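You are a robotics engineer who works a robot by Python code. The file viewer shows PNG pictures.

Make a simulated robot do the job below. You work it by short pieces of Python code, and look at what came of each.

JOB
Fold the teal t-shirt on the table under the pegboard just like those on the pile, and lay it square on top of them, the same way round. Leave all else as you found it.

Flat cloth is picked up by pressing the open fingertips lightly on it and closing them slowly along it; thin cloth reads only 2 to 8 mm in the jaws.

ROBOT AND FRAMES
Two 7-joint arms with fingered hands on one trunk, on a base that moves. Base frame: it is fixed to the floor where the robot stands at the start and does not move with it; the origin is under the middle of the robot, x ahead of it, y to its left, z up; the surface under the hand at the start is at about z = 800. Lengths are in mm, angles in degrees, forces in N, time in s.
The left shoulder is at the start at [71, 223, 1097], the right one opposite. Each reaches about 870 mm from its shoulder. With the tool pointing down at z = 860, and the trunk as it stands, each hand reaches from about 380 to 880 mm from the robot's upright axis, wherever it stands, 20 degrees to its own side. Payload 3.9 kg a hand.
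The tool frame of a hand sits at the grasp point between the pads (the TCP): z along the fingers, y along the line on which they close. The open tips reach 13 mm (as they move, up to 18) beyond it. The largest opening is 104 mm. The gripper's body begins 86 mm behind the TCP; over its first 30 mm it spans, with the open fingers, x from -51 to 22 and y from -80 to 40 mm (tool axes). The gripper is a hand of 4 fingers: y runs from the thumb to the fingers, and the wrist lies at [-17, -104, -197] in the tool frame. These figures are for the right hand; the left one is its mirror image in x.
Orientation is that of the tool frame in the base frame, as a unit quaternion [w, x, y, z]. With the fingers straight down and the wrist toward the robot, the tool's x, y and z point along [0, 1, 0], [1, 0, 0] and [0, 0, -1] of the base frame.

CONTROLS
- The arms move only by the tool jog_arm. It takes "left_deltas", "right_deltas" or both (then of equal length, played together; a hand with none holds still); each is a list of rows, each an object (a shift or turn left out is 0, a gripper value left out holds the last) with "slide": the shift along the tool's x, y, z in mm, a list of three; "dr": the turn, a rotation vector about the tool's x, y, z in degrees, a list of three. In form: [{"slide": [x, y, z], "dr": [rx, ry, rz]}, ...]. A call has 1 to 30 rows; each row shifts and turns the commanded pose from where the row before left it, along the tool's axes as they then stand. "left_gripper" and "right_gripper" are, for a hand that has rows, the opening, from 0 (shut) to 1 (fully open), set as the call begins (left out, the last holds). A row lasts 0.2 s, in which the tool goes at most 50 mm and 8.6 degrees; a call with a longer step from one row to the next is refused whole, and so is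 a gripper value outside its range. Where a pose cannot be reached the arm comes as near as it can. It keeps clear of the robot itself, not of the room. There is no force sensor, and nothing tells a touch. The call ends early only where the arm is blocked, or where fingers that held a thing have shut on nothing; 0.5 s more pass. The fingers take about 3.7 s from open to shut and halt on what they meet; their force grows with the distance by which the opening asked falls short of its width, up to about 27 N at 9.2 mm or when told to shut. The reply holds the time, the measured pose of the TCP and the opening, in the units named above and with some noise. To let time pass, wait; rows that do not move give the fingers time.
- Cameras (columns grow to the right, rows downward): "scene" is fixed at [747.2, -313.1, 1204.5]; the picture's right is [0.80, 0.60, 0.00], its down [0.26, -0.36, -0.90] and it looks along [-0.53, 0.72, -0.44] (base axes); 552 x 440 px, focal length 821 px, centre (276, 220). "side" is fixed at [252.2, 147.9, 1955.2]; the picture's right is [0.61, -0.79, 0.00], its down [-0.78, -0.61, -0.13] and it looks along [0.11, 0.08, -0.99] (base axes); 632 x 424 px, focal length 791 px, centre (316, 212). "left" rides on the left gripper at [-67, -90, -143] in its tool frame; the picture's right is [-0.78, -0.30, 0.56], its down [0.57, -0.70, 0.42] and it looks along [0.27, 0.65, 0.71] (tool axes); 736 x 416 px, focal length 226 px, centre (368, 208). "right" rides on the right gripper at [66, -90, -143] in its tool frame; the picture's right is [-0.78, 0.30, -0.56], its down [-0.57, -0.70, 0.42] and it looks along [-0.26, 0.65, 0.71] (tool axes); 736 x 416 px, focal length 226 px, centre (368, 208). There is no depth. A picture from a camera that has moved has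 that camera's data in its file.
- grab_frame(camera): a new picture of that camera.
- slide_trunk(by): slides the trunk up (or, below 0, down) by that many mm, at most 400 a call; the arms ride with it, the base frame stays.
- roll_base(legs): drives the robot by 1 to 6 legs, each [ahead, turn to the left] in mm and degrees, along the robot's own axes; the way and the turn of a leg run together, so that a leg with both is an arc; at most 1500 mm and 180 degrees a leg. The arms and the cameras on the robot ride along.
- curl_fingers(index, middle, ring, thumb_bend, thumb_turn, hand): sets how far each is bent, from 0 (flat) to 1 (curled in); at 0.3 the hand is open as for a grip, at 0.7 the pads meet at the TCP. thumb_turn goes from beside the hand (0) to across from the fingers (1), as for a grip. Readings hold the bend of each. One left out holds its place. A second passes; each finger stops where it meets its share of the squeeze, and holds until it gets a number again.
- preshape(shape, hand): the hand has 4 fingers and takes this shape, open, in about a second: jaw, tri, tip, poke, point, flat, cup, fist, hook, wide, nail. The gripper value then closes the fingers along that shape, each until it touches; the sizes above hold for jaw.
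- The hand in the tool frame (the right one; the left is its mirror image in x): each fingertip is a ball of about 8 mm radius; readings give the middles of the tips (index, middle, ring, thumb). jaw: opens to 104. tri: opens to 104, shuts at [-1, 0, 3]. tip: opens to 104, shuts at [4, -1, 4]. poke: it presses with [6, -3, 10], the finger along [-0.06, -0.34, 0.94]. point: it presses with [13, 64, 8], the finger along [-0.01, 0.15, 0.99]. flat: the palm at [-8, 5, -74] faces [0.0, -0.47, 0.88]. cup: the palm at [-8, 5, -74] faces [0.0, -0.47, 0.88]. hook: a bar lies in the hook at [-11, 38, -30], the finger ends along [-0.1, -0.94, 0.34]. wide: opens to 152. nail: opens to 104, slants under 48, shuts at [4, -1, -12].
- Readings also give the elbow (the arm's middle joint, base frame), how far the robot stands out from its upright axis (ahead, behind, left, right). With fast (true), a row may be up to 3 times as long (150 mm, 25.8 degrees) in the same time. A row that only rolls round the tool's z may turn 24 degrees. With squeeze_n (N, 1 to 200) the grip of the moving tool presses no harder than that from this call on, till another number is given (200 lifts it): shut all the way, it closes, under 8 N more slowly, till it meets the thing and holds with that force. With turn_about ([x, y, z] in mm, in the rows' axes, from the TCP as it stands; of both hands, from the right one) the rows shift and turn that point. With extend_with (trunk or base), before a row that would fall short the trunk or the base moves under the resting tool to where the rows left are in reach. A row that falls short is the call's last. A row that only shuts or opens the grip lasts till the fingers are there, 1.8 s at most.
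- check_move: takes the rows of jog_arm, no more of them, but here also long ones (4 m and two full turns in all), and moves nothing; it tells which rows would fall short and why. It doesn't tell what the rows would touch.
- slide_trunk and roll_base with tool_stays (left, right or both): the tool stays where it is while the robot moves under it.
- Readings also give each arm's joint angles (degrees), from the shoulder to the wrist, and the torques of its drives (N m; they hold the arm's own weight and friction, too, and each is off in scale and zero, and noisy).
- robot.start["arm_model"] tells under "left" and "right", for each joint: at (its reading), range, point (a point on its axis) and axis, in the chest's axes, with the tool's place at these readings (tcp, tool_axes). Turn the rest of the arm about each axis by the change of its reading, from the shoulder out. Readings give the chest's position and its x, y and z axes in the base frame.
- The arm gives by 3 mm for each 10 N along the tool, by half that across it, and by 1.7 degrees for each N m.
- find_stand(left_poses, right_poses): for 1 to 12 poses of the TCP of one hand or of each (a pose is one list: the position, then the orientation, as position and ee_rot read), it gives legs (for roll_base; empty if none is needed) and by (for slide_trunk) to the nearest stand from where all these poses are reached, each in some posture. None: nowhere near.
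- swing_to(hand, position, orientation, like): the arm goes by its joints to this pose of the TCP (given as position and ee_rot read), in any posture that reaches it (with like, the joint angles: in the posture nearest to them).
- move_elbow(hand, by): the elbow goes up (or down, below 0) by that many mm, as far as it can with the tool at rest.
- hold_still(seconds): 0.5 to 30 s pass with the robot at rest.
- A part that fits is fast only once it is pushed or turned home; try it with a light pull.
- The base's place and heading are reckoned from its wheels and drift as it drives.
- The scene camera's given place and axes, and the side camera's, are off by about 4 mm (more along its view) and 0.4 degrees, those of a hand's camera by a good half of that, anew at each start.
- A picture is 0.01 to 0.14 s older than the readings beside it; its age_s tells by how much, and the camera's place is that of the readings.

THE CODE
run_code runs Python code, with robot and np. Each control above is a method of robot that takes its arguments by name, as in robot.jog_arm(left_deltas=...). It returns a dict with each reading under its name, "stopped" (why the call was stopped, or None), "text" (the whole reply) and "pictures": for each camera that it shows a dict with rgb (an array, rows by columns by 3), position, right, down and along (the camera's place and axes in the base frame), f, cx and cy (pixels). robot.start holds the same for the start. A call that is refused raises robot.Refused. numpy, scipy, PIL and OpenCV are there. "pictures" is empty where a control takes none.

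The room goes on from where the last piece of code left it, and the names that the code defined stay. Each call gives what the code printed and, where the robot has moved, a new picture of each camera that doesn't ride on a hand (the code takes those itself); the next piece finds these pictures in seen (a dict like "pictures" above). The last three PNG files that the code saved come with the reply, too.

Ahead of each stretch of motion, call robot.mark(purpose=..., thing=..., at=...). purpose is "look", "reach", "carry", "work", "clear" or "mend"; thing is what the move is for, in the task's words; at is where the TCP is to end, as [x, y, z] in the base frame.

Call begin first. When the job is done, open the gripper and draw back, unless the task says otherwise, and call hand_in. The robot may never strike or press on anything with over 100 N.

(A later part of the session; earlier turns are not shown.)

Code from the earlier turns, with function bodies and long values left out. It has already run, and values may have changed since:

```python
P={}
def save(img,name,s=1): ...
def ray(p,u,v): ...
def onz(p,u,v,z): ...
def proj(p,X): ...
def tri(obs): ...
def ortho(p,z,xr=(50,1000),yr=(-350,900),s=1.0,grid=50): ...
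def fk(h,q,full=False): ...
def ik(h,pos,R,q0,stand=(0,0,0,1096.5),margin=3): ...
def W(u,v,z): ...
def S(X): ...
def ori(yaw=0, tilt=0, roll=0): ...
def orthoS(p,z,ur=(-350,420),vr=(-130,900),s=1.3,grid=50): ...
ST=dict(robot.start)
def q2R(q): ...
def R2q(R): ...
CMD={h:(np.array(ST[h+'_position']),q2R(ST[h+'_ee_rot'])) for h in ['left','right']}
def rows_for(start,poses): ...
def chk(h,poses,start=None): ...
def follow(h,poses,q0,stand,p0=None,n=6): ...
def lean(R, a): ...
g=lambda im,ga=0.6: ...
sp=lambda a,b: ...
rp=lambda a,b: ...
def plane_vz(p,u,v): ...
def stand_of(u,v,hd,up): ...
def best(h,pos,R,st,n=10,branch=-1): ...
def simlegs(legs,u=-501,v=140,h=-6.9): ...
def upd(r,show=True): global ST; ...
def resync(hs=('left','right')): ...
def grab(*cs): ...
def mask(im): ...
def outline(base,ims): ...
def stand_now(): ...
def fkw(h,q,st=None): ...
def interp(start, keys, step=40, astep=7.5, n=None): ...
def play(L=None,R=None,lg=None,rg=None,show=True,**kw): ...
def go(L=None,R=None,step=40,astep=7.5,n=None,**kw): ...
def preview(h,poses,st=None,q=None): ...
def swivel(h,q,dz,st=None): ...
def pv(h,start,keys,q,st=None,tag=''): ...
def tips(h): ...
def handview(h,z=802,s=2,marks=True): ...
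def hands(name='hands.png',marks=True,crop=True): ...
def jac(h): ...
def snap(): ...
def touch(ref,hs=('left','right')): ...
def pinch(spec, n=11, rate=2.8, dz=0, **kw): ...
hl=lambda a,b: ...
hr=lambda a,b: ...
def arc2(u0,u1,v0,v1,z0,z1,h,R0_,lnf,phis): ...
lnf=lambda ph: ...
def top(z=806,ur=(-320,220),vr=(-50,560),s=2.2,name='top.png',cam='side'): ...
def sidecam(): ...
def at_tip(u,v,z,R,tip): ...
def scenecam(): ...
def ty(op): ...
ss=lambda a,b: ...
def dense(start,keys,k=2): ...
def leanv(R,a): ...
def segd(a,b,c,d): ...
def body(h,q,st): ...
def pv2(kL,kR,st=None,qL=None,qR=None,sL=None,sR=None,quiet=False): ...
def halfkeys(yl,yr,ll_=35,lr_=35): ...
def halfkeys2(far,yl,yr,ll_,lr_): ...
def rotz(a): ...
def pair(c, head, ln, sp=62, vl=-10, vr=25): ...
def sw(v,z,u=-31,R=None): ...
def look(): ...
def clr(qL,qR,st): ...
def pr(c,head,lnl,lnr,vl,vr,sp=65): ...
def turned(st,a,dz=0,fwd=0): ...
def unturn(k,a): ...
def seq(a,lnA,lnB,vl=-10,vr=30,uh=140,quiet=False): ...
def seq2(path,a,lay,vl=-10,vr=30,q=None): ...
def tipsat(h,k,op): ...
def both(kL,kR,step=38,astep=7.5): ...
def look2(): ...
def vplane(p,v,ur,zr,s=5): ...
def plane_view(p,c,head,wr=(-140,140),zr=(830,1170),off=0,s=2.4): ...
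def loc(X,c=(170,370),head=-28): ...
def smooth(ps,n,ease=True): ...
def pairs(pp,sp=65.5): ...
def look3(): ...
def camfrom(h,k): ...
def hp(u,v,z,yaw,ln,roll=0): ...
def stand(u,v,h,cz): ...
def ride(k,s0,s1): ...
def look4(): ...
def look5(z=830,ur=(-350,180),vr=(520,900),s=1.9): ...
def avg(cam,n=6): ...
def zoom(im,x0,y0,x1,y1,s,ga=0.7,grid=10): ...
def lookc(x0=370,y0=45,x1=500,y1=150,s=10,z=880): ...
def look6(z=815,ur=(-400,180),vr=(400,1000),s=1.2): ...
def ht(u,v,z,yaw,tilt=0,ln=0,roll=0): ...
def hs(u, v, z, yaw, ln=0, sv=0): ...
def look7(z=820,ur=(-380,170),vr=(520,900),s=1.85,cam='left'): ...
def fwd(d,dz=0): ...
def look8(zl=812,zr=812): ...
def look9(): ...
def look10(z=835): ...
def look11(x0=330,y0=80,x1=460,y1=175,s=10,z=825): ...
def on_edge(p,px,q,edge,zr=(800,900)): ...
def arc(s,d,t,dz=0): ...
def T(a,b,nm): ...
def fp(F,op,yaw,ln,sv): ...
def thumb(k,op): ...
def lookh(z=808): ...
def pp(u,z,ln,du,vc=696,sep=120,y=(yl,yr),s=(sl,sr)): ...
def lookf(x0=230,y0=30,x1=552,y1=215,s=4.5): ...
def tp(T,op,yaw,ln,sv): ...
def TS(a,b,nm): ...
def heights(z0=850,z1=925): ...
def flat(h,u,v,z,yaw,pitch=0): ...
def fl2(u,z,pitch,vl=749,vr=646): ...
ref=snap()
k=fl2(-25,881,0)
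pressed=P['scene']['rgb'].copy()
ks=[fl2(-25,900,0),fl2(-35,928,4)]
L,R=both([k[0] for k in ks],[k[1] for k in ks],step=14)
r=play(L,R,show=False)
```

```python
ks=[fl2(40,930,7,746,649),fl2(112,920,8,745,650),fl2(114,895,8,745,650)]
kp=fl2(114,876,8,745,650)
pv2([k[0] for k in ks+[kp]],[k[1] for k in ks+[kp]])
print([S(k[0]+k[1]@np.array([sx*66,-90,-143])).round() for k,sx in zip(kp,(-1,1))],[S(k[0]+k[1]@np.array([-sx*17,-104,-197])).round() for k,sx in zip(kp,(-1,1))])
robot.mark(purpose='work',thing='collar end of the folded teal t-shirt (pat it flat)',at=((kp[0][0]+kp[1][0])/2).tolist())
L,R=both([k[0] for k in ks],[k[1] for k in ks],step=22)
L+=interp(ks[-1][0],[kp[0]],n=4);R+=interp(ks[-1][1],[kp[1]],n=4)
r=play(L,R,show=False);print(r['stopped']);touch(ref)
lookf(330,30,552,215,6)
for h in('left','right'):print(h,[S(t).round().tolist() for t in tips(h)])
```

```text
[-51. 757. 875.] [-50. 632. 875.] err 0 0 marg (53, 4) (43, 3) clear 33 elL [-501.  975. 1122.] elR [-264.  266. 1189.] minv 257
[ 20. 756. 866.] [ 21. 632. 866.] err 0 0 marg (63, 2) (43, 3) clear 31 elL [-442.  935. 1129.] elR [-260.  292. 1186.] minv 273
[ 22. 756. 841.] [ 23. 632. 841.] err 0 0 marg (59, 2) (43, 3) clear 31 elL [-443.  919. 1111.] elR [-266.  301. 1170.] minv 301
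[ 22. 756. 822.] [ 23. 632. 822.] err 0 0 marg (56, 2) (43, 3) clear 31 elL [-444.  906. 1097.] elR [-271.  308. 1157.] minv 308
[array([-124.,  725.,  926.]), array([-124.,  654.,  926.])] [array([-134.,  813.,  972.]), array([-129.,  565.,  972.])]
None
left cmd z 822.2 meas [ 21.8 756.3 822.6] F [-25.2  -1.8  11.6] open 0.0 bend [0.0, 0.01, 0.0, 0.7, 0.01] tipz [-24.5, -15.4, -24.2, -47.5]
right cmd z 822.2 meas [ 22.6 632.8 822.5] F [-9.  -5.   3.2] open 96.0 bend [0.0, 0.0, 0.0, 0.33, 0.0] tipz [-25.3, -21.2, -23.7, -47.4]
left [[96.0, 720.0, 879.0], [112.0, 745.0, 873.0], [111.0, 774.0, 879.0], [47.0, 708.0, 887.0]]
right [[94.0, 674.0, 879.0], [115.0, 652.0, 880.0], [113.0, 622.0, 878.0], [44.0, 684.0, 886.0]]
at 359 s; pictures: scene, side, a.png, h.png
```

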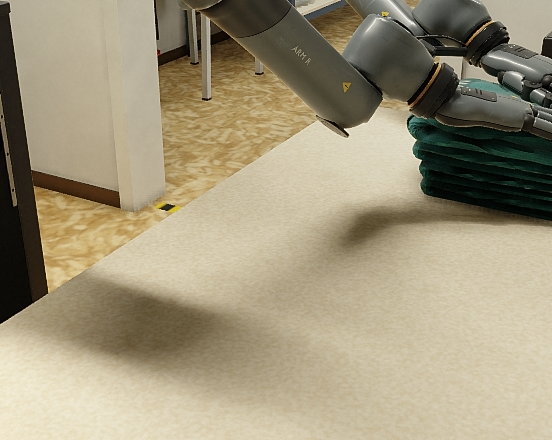

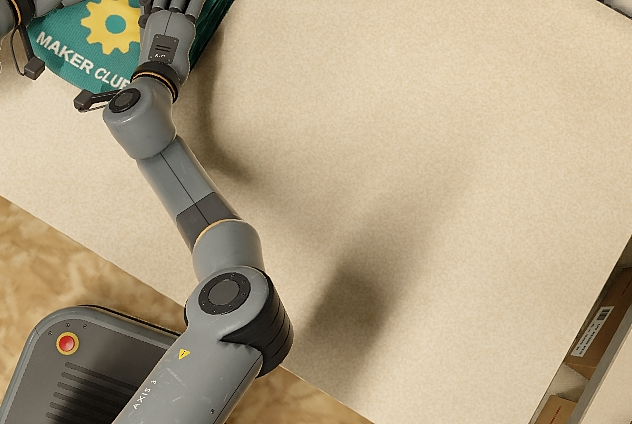

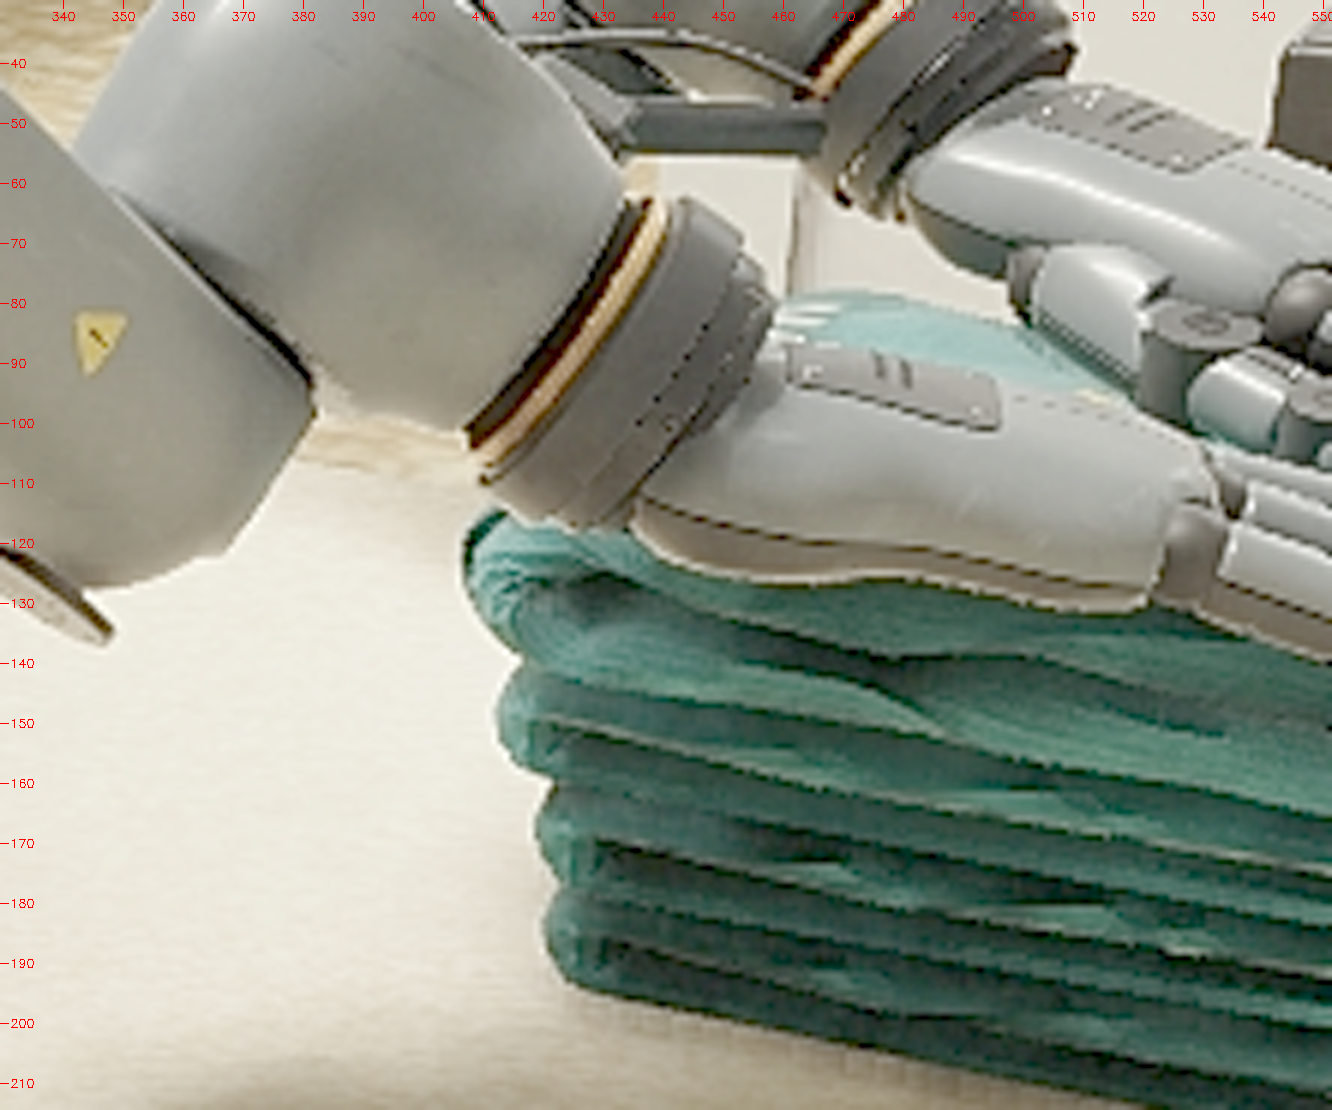

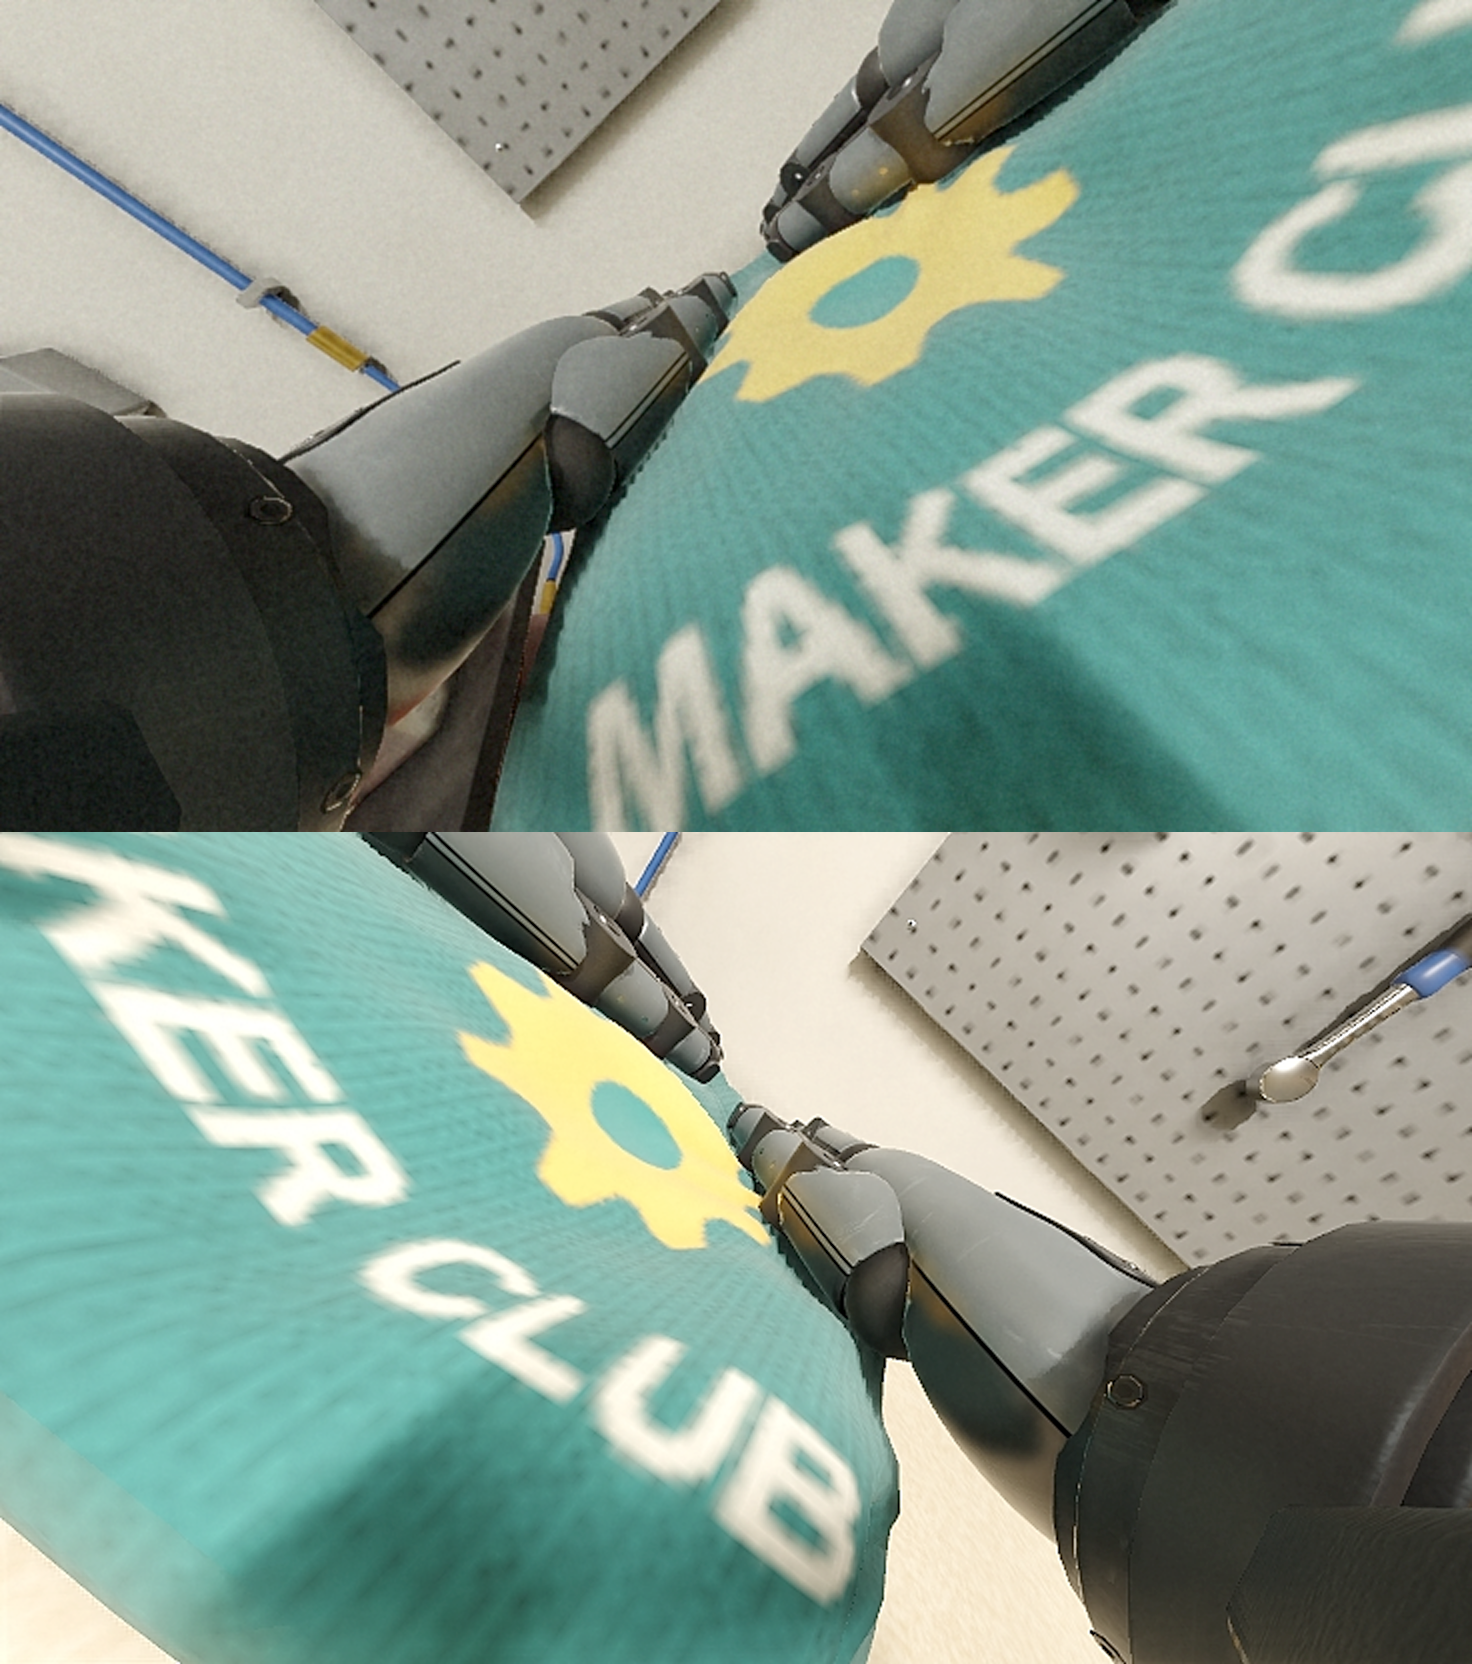

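```python
ks=[fl2(114,900,8,745,650),fl2(95,928,11,747,648),fl2(-90,930,14,749,646),fl2(-150,908,15),fl2(-156,875,15),fl2(-146,849,15)]
pv2([k[0] for k in ks],[k[1] for k in ks])
robot.mark(purpose='mend',thing="top shirt of the pile (push it back where it lay)",at=((ks[-1][0][0]+ks[-1][1][0])/2).tolist())
L,R=both([k[0] for k in ks],[k[1] for k in ks],step=24)
r=play(L,R,show=False);print(r['stopped'])
lookf(330,60,552,215,6)
for h in('left','right'):print(h,[S(t).round().tolist() for t in tips(h)])
```

```text
[ 22. 756. 846.] [ 23. 632. 846.] err 0 0 marg (59, 2) (44, 3) clear 31 elL [-442.  922. 1115.] elR [-266.  299. 1171.] minv 299
[  0. 759. 879.] [  1. 629. 879.] err 0 0 marg (64, 4) (44, 3) clear 32 elL [-444.  955. 1154.] elR [-258.  280. 1201.] minv 280
[-187.  762.  886.] [-186.  627.  886.] err 0 0 marg (25, 4) (28, 4) clear 34 elL [-571. 1028. 1176.] elR [-268.  251. 1190.] minv 251
[-248.  762.  866.] [-247.  626.  866.] err 0 0 marg (21, 4) (25, 4) clear 35 elL [-612. 1033. 1177.] elR [-276.  261. 1164.] minv 255
[-254.  762.  833.] [-253.  626.  833.] err 0 0 marg (26, 4) (30, 4) clear 35 elL [-618. 1024. 1154.] elR [-283.  268. 1146.] minv 268
[-244.  762.  807.] [-243.  626.  807.] err 0 0 marg (33, 4) (34, 3) clear 35 elL [-613. 1014. 1134.] elR [-287.  273. 1138.] minv 273
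None
left [[-163.0, 724.0, 851.0], [-147.0, 749.0, 844.0], [-147.0, 778.0, 852.0], [-210.0, 711.0, 865.0]]
right [[-166.0, 669.0, 854.0], [-144.0, 646.0, 852.0], [-147.0, 617.0, 852.0], [-214.0, 678.0, 866.0]]
at 364 s; pictures: scene, side, a.png, h.png
```

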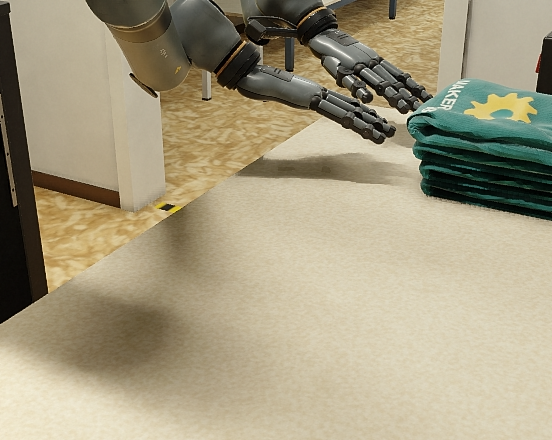

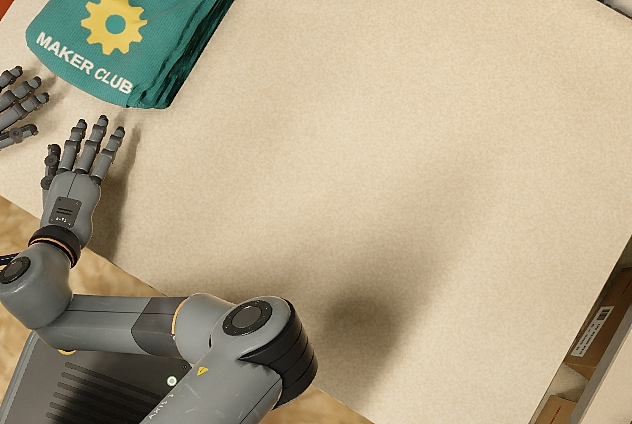

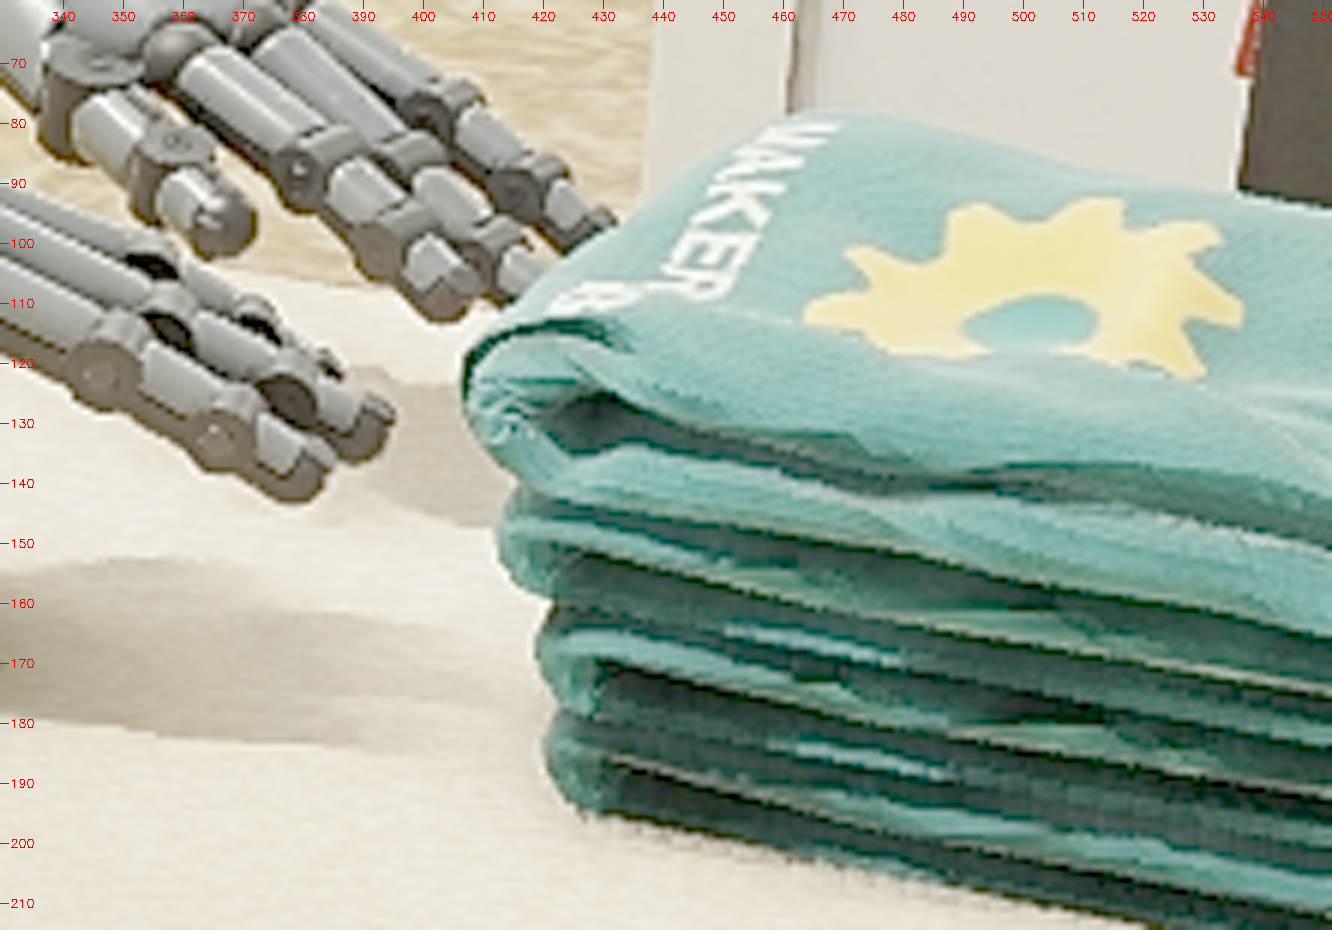

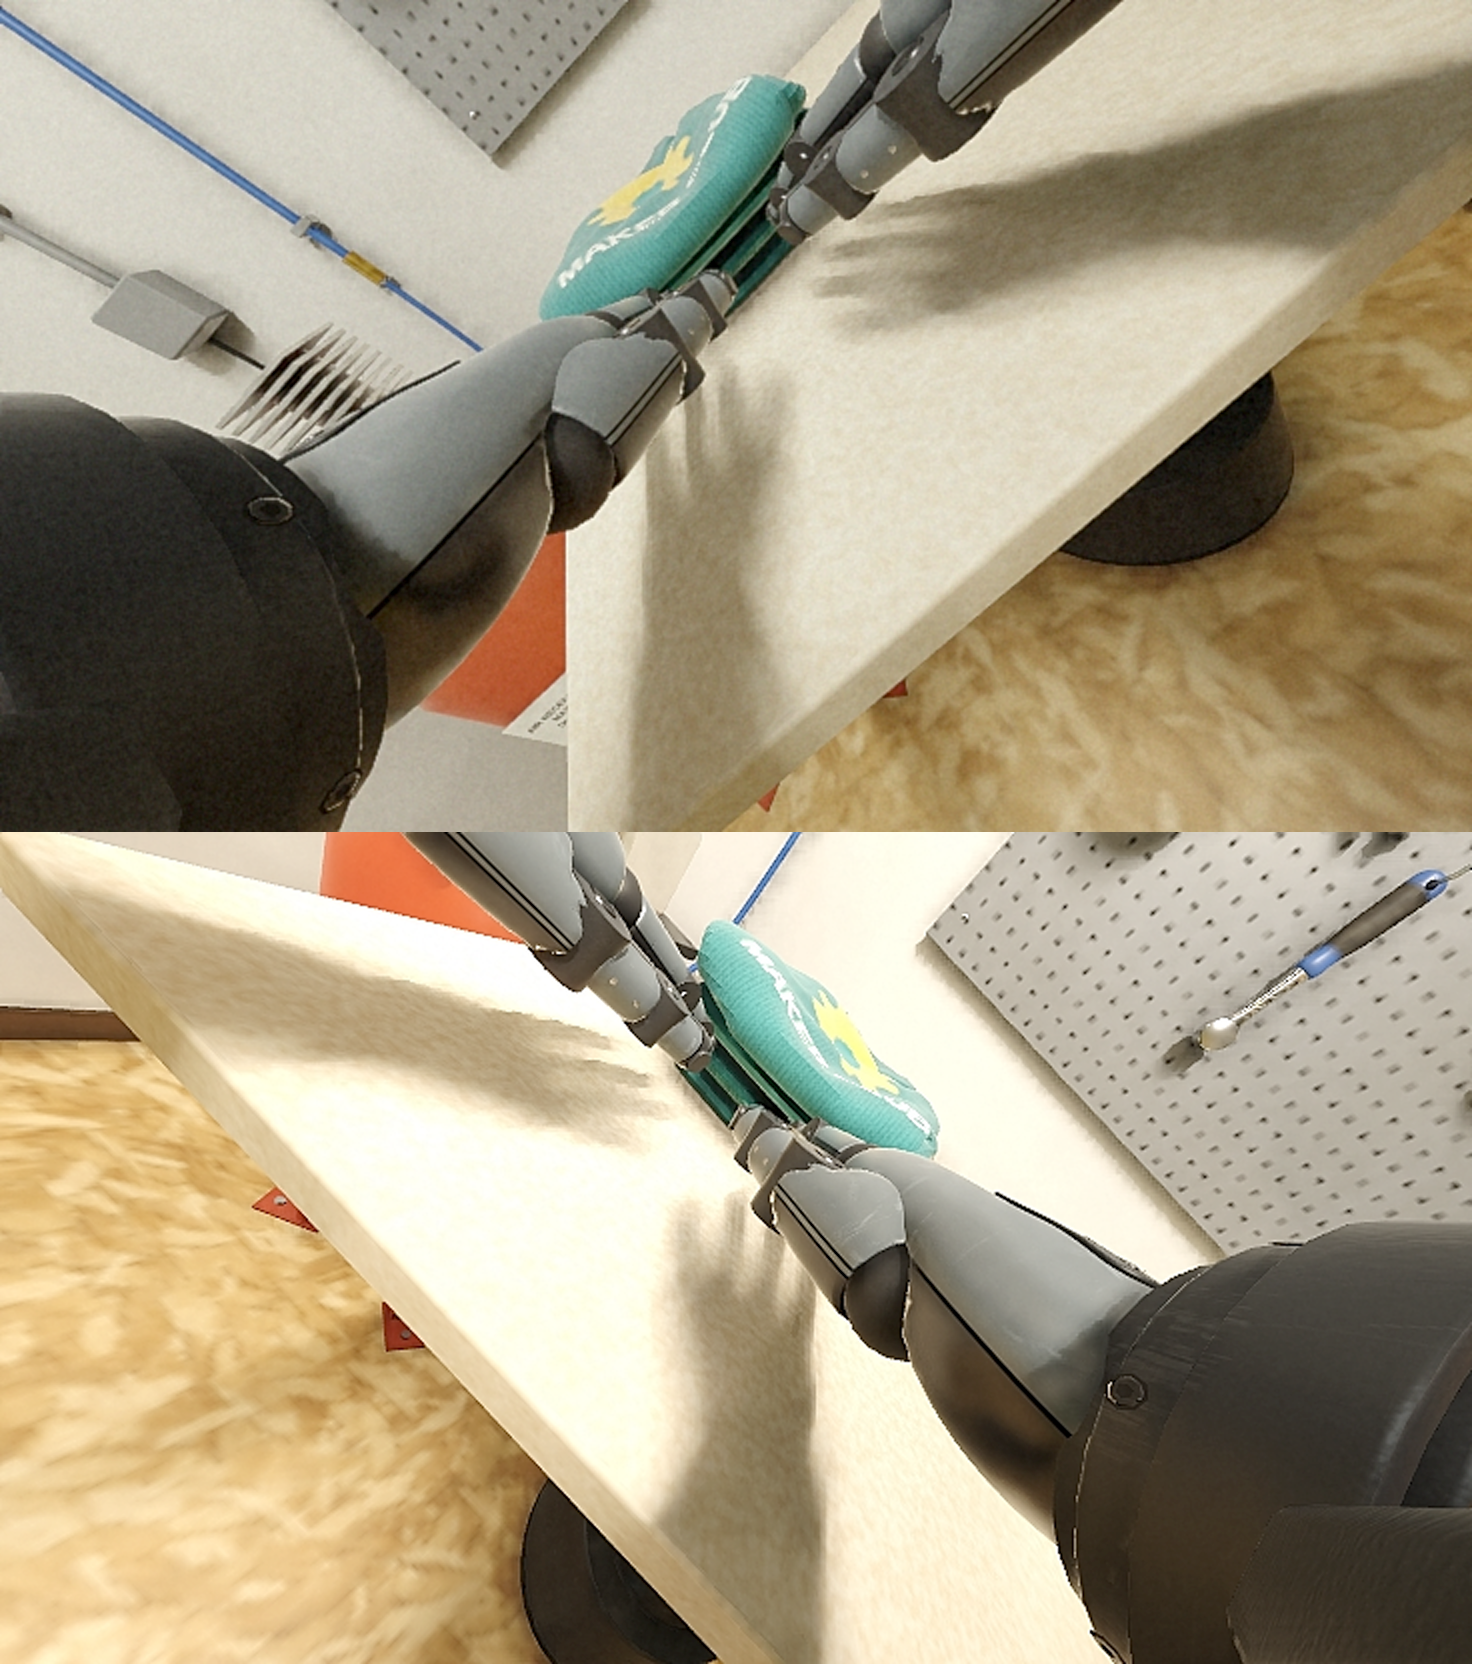

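```python
def pu(u):return flat('left',u,749,846.5,-14,15),flat('right',u-1,646,844,18,15)
before=avg('scene',5);beforeS=avg('side',4)
ks=[pu(-136),pu(-119)]
L,R=both([k[0] for k in ks],[k[1] for k in ks],step=5)
ref=snap()
r=play(L,R,show=False);print(r['stopped']);touch(ref)
def noses(im):
    im=np.asarray(im,float);m=im[...,0]
    out=[]
    for y0,y1 in((118,130),(144,155),(163,173),(181,190)):
        xs=[]
        for y in range(y0,y1):
            row=m[y,395:450];i=np.argmax((row<70)&(im[y,395:450,1]>im[y,395:450,0]+6));xs.append(395+i)
        out.append(min(xs))
    return out
lookf(370,60,552,215,7)
print(noses(robot.start['pictures']['scene']['rgb']),noses(before),noses(avg('scene',4)))
save(np.hstack([g(orthoS(dict(sidecam(),rgb=im.astype(np.uint8)),880,(-190,60),(560,850),2.6,20),0.7) for im in (beforeS,avg('side',4))]),'o.png')
```

```text
None
left cmd z 804.4 meas [-216.9  761.6  804.5] F [-2.5 -0.1  0.8] open 0.0 bend [0.0, 0.01, 0.0, 0.33, 0.0] tipz [-24.5, -15.4, -24.2, -47.5]
right cmd z 801.9 meas [-216.3  626.7  802.1] F [-0.7 -2.1  0.6] open 96.0 bend [0.0, 0.0, 0.0, 0.7, 0.0] tipz [-25.3, -21.2, -23.7, -46.9]
[np.int64(395), np.int64(395), np.int64(422), np.int64(423)] [np.int64(407), np.int64(413), np.int64(419), np.int64(421)] [np.int64(407), np.int64(413), np.int64(419), np.int64(421)]
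at 366 s; pictures: scene, side, a.png, h.png, o.png
```

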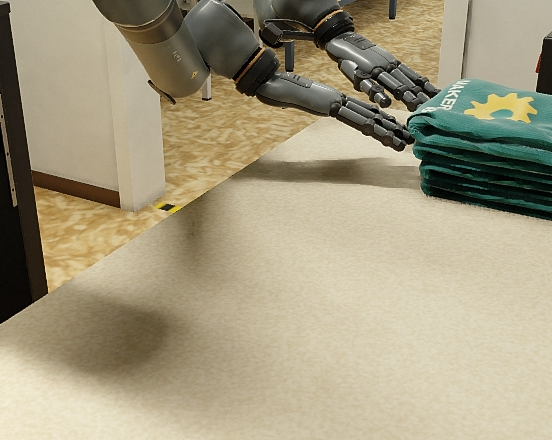

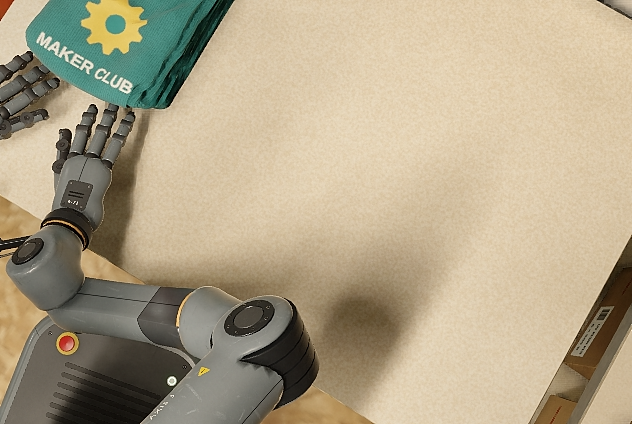

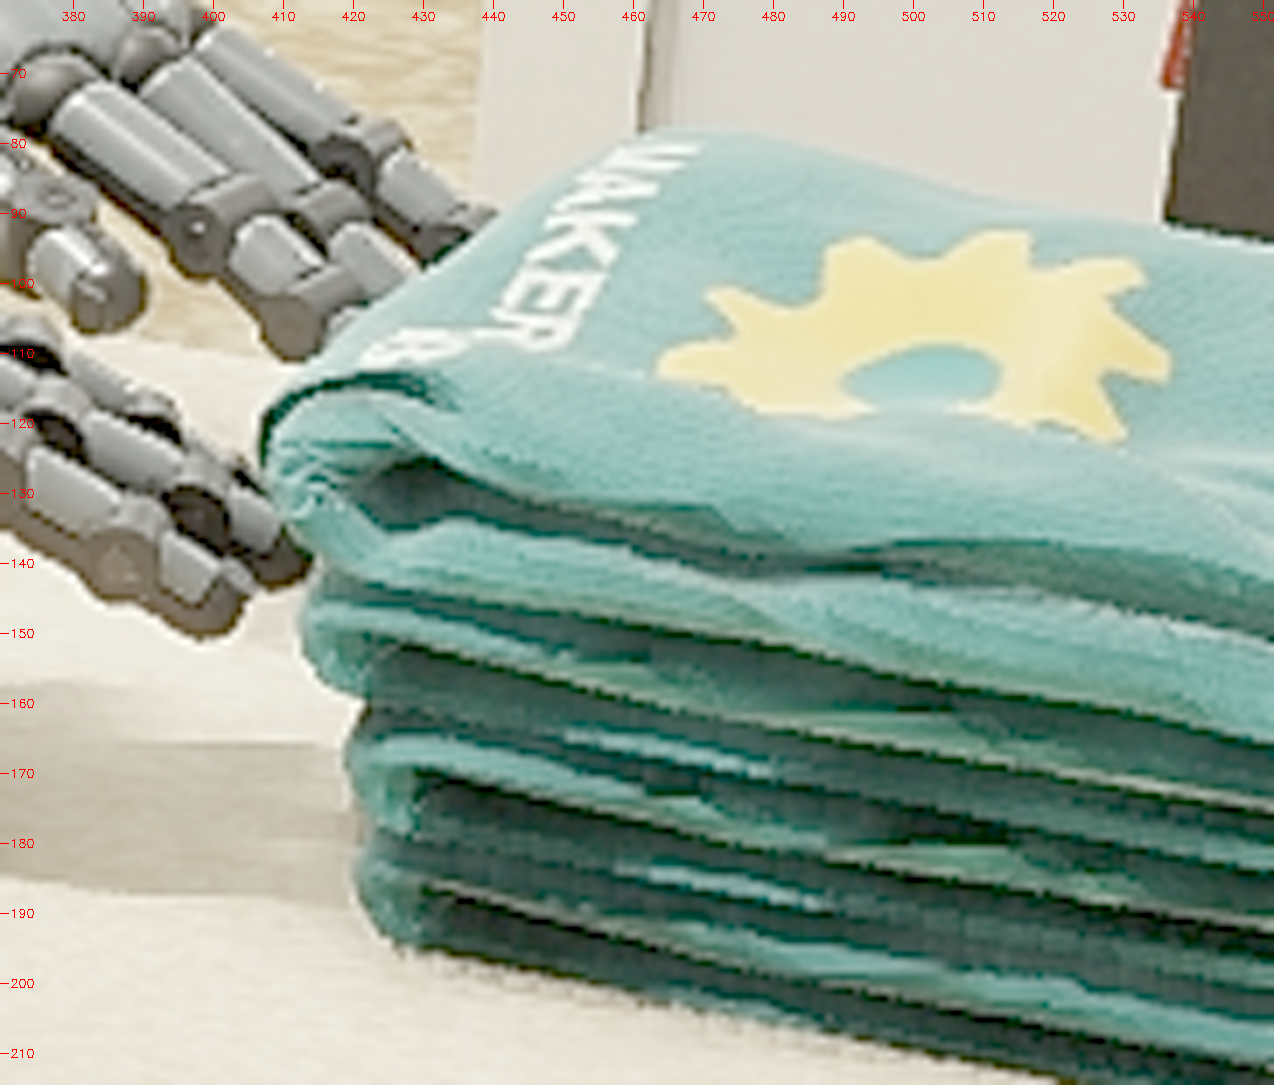

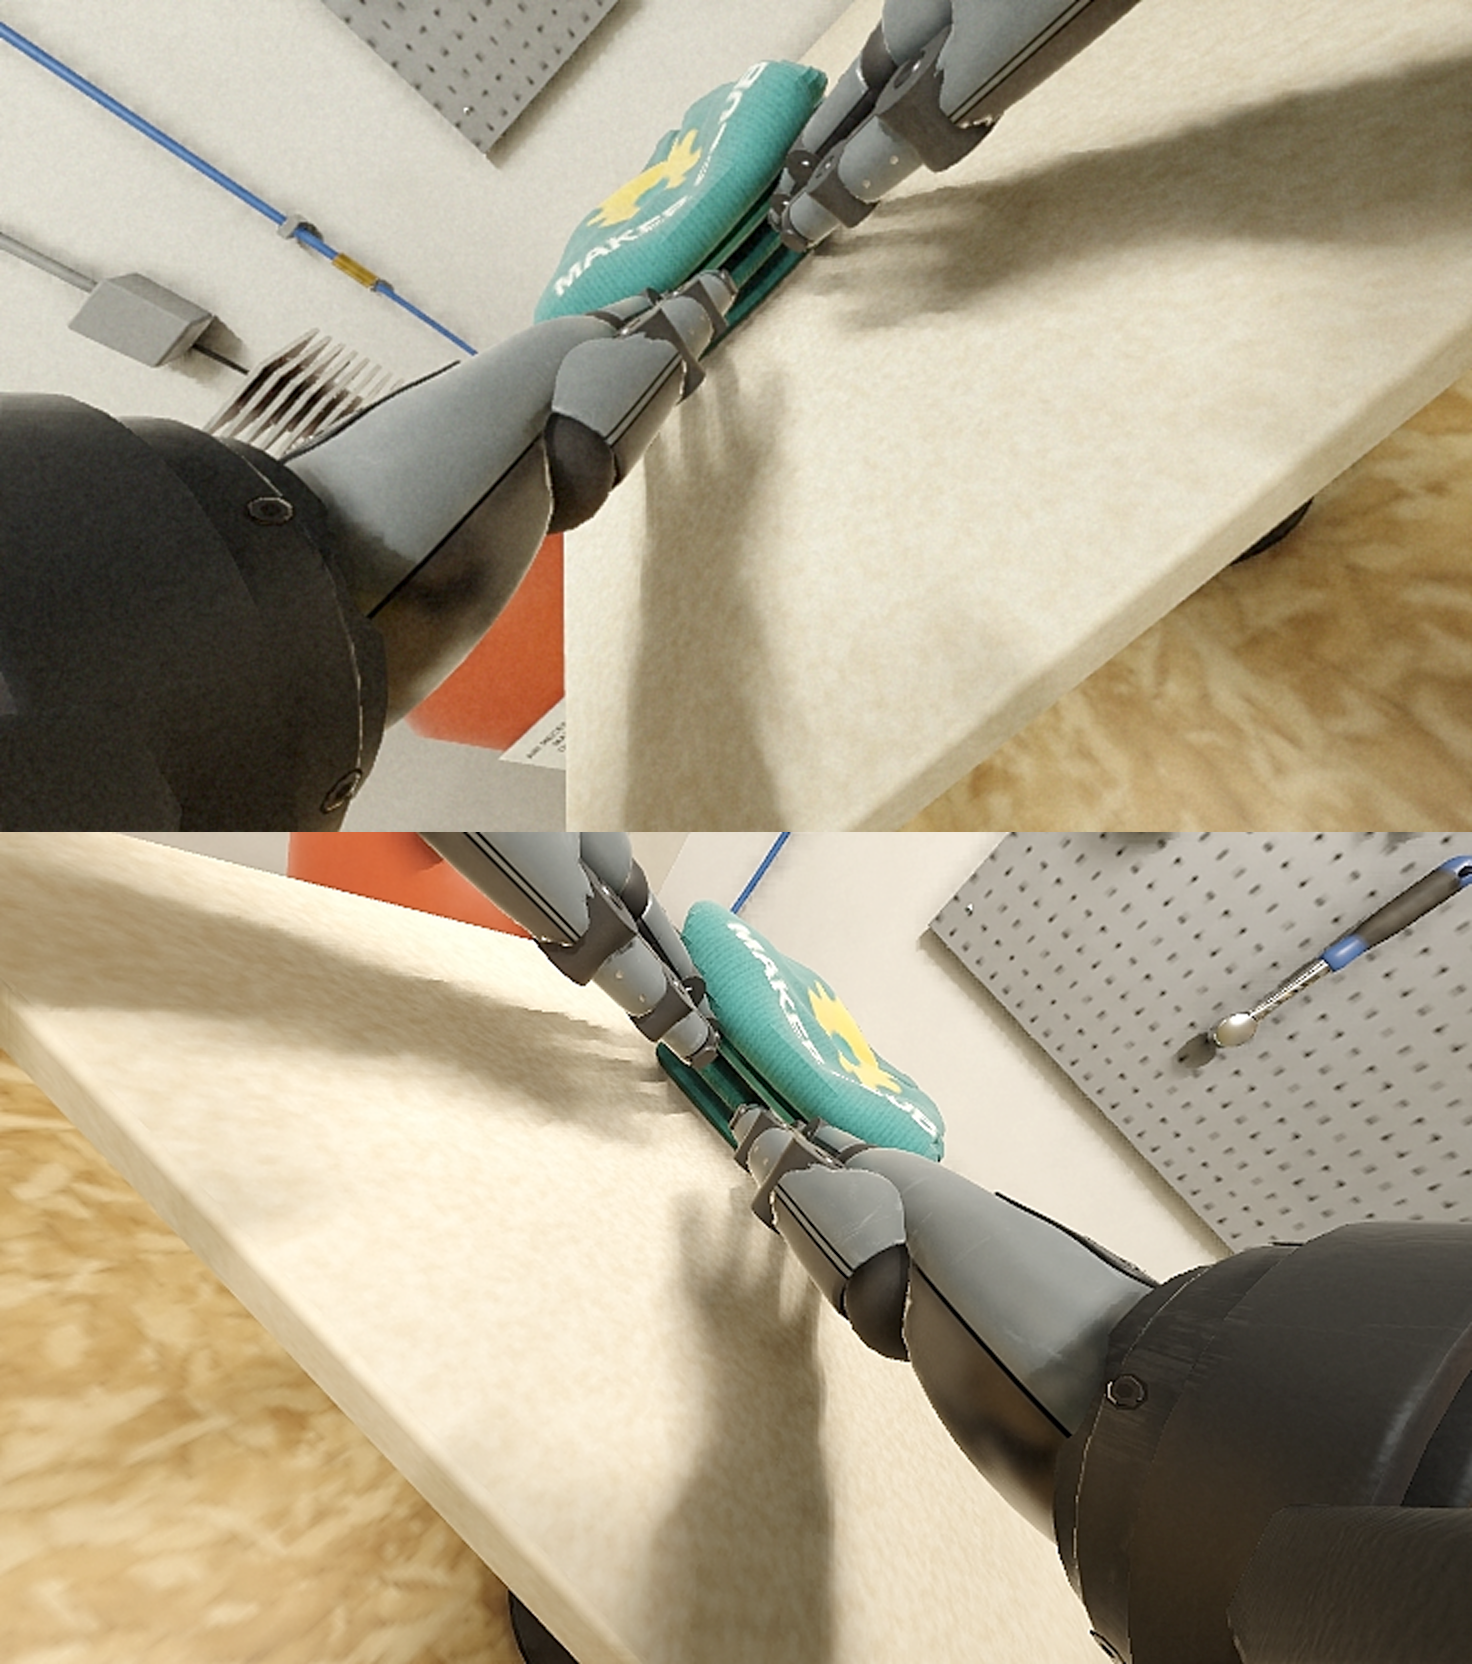

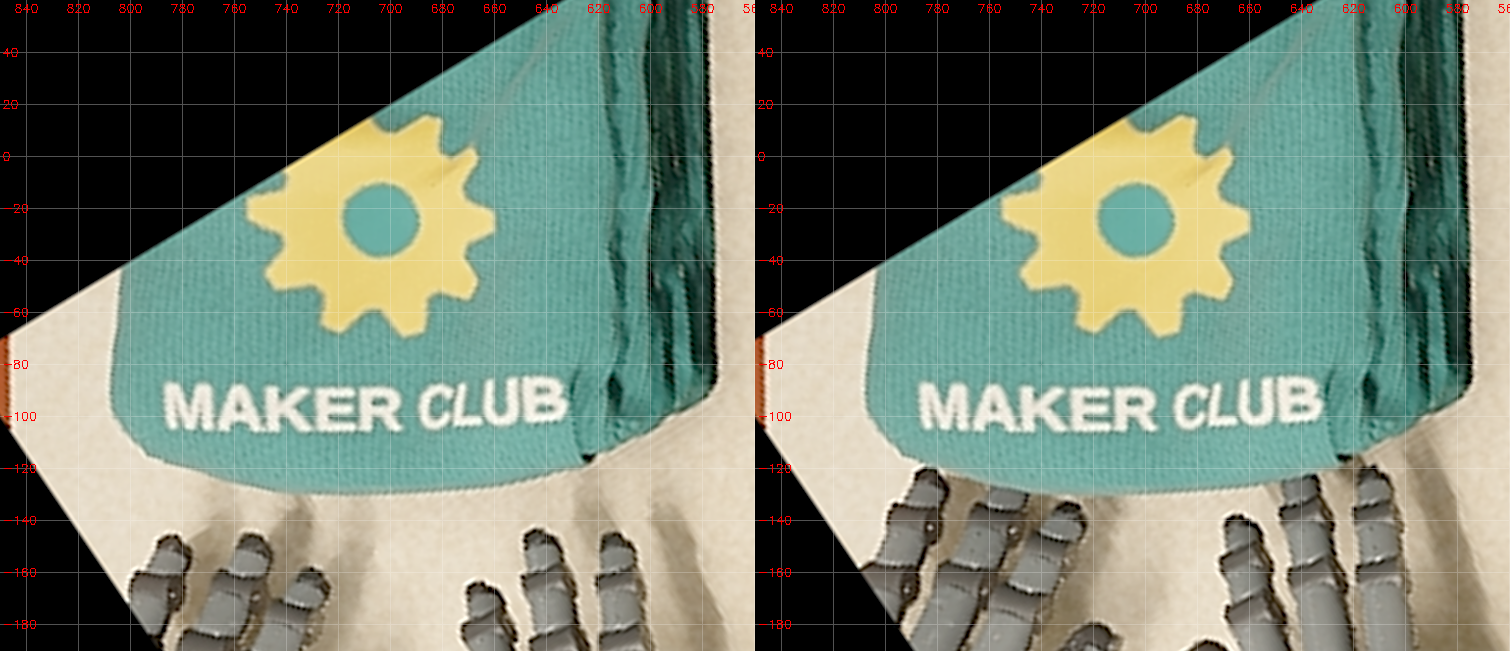

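```python
k=pu(-106)
L,R=both([k[0]],[k[1]],step=3.5)
r=play(L,R,show=False);print(r['stopped']);touch(ref)
lookf(370,60,552,215,7)
print(noses(before),noses(avg('scene',4)))
save(np.hstack([g(orthoS(dict(sidecam(),rgb=im.astype(np.uint8)),880,(-190,60),(560,850),2.6,20),0.7) for im in (beforeS,avg('side',4))]),'o.png')
```

```text
None
left cmd z 804.4 meas [-203.6  761.5  804.5] F [-7.   0.6  3.9] open 0.0 bend [0.0, 0.01, 0.0, 0.33, 0.0] tipz [-24.5, -17.7, -24.2, -47.5]
right cmd z 801.9 meas [-204.4  626.8  801.5] F [-2.5 -0.8 -1.5] open 96.0 bend [0.0, 0.0, 0.0, 0.7, 0.0] tipz [-25.3, -19.0, -23.7, -46.9]
[np.int64(407), np.int64(413), np.int64(419), np.int64(421)] [np.int64(413), np.int64(419), np.int64(420), np.int64(421)]
at 367 s; pictures: scene, side, a.png, h.png, o.png
```

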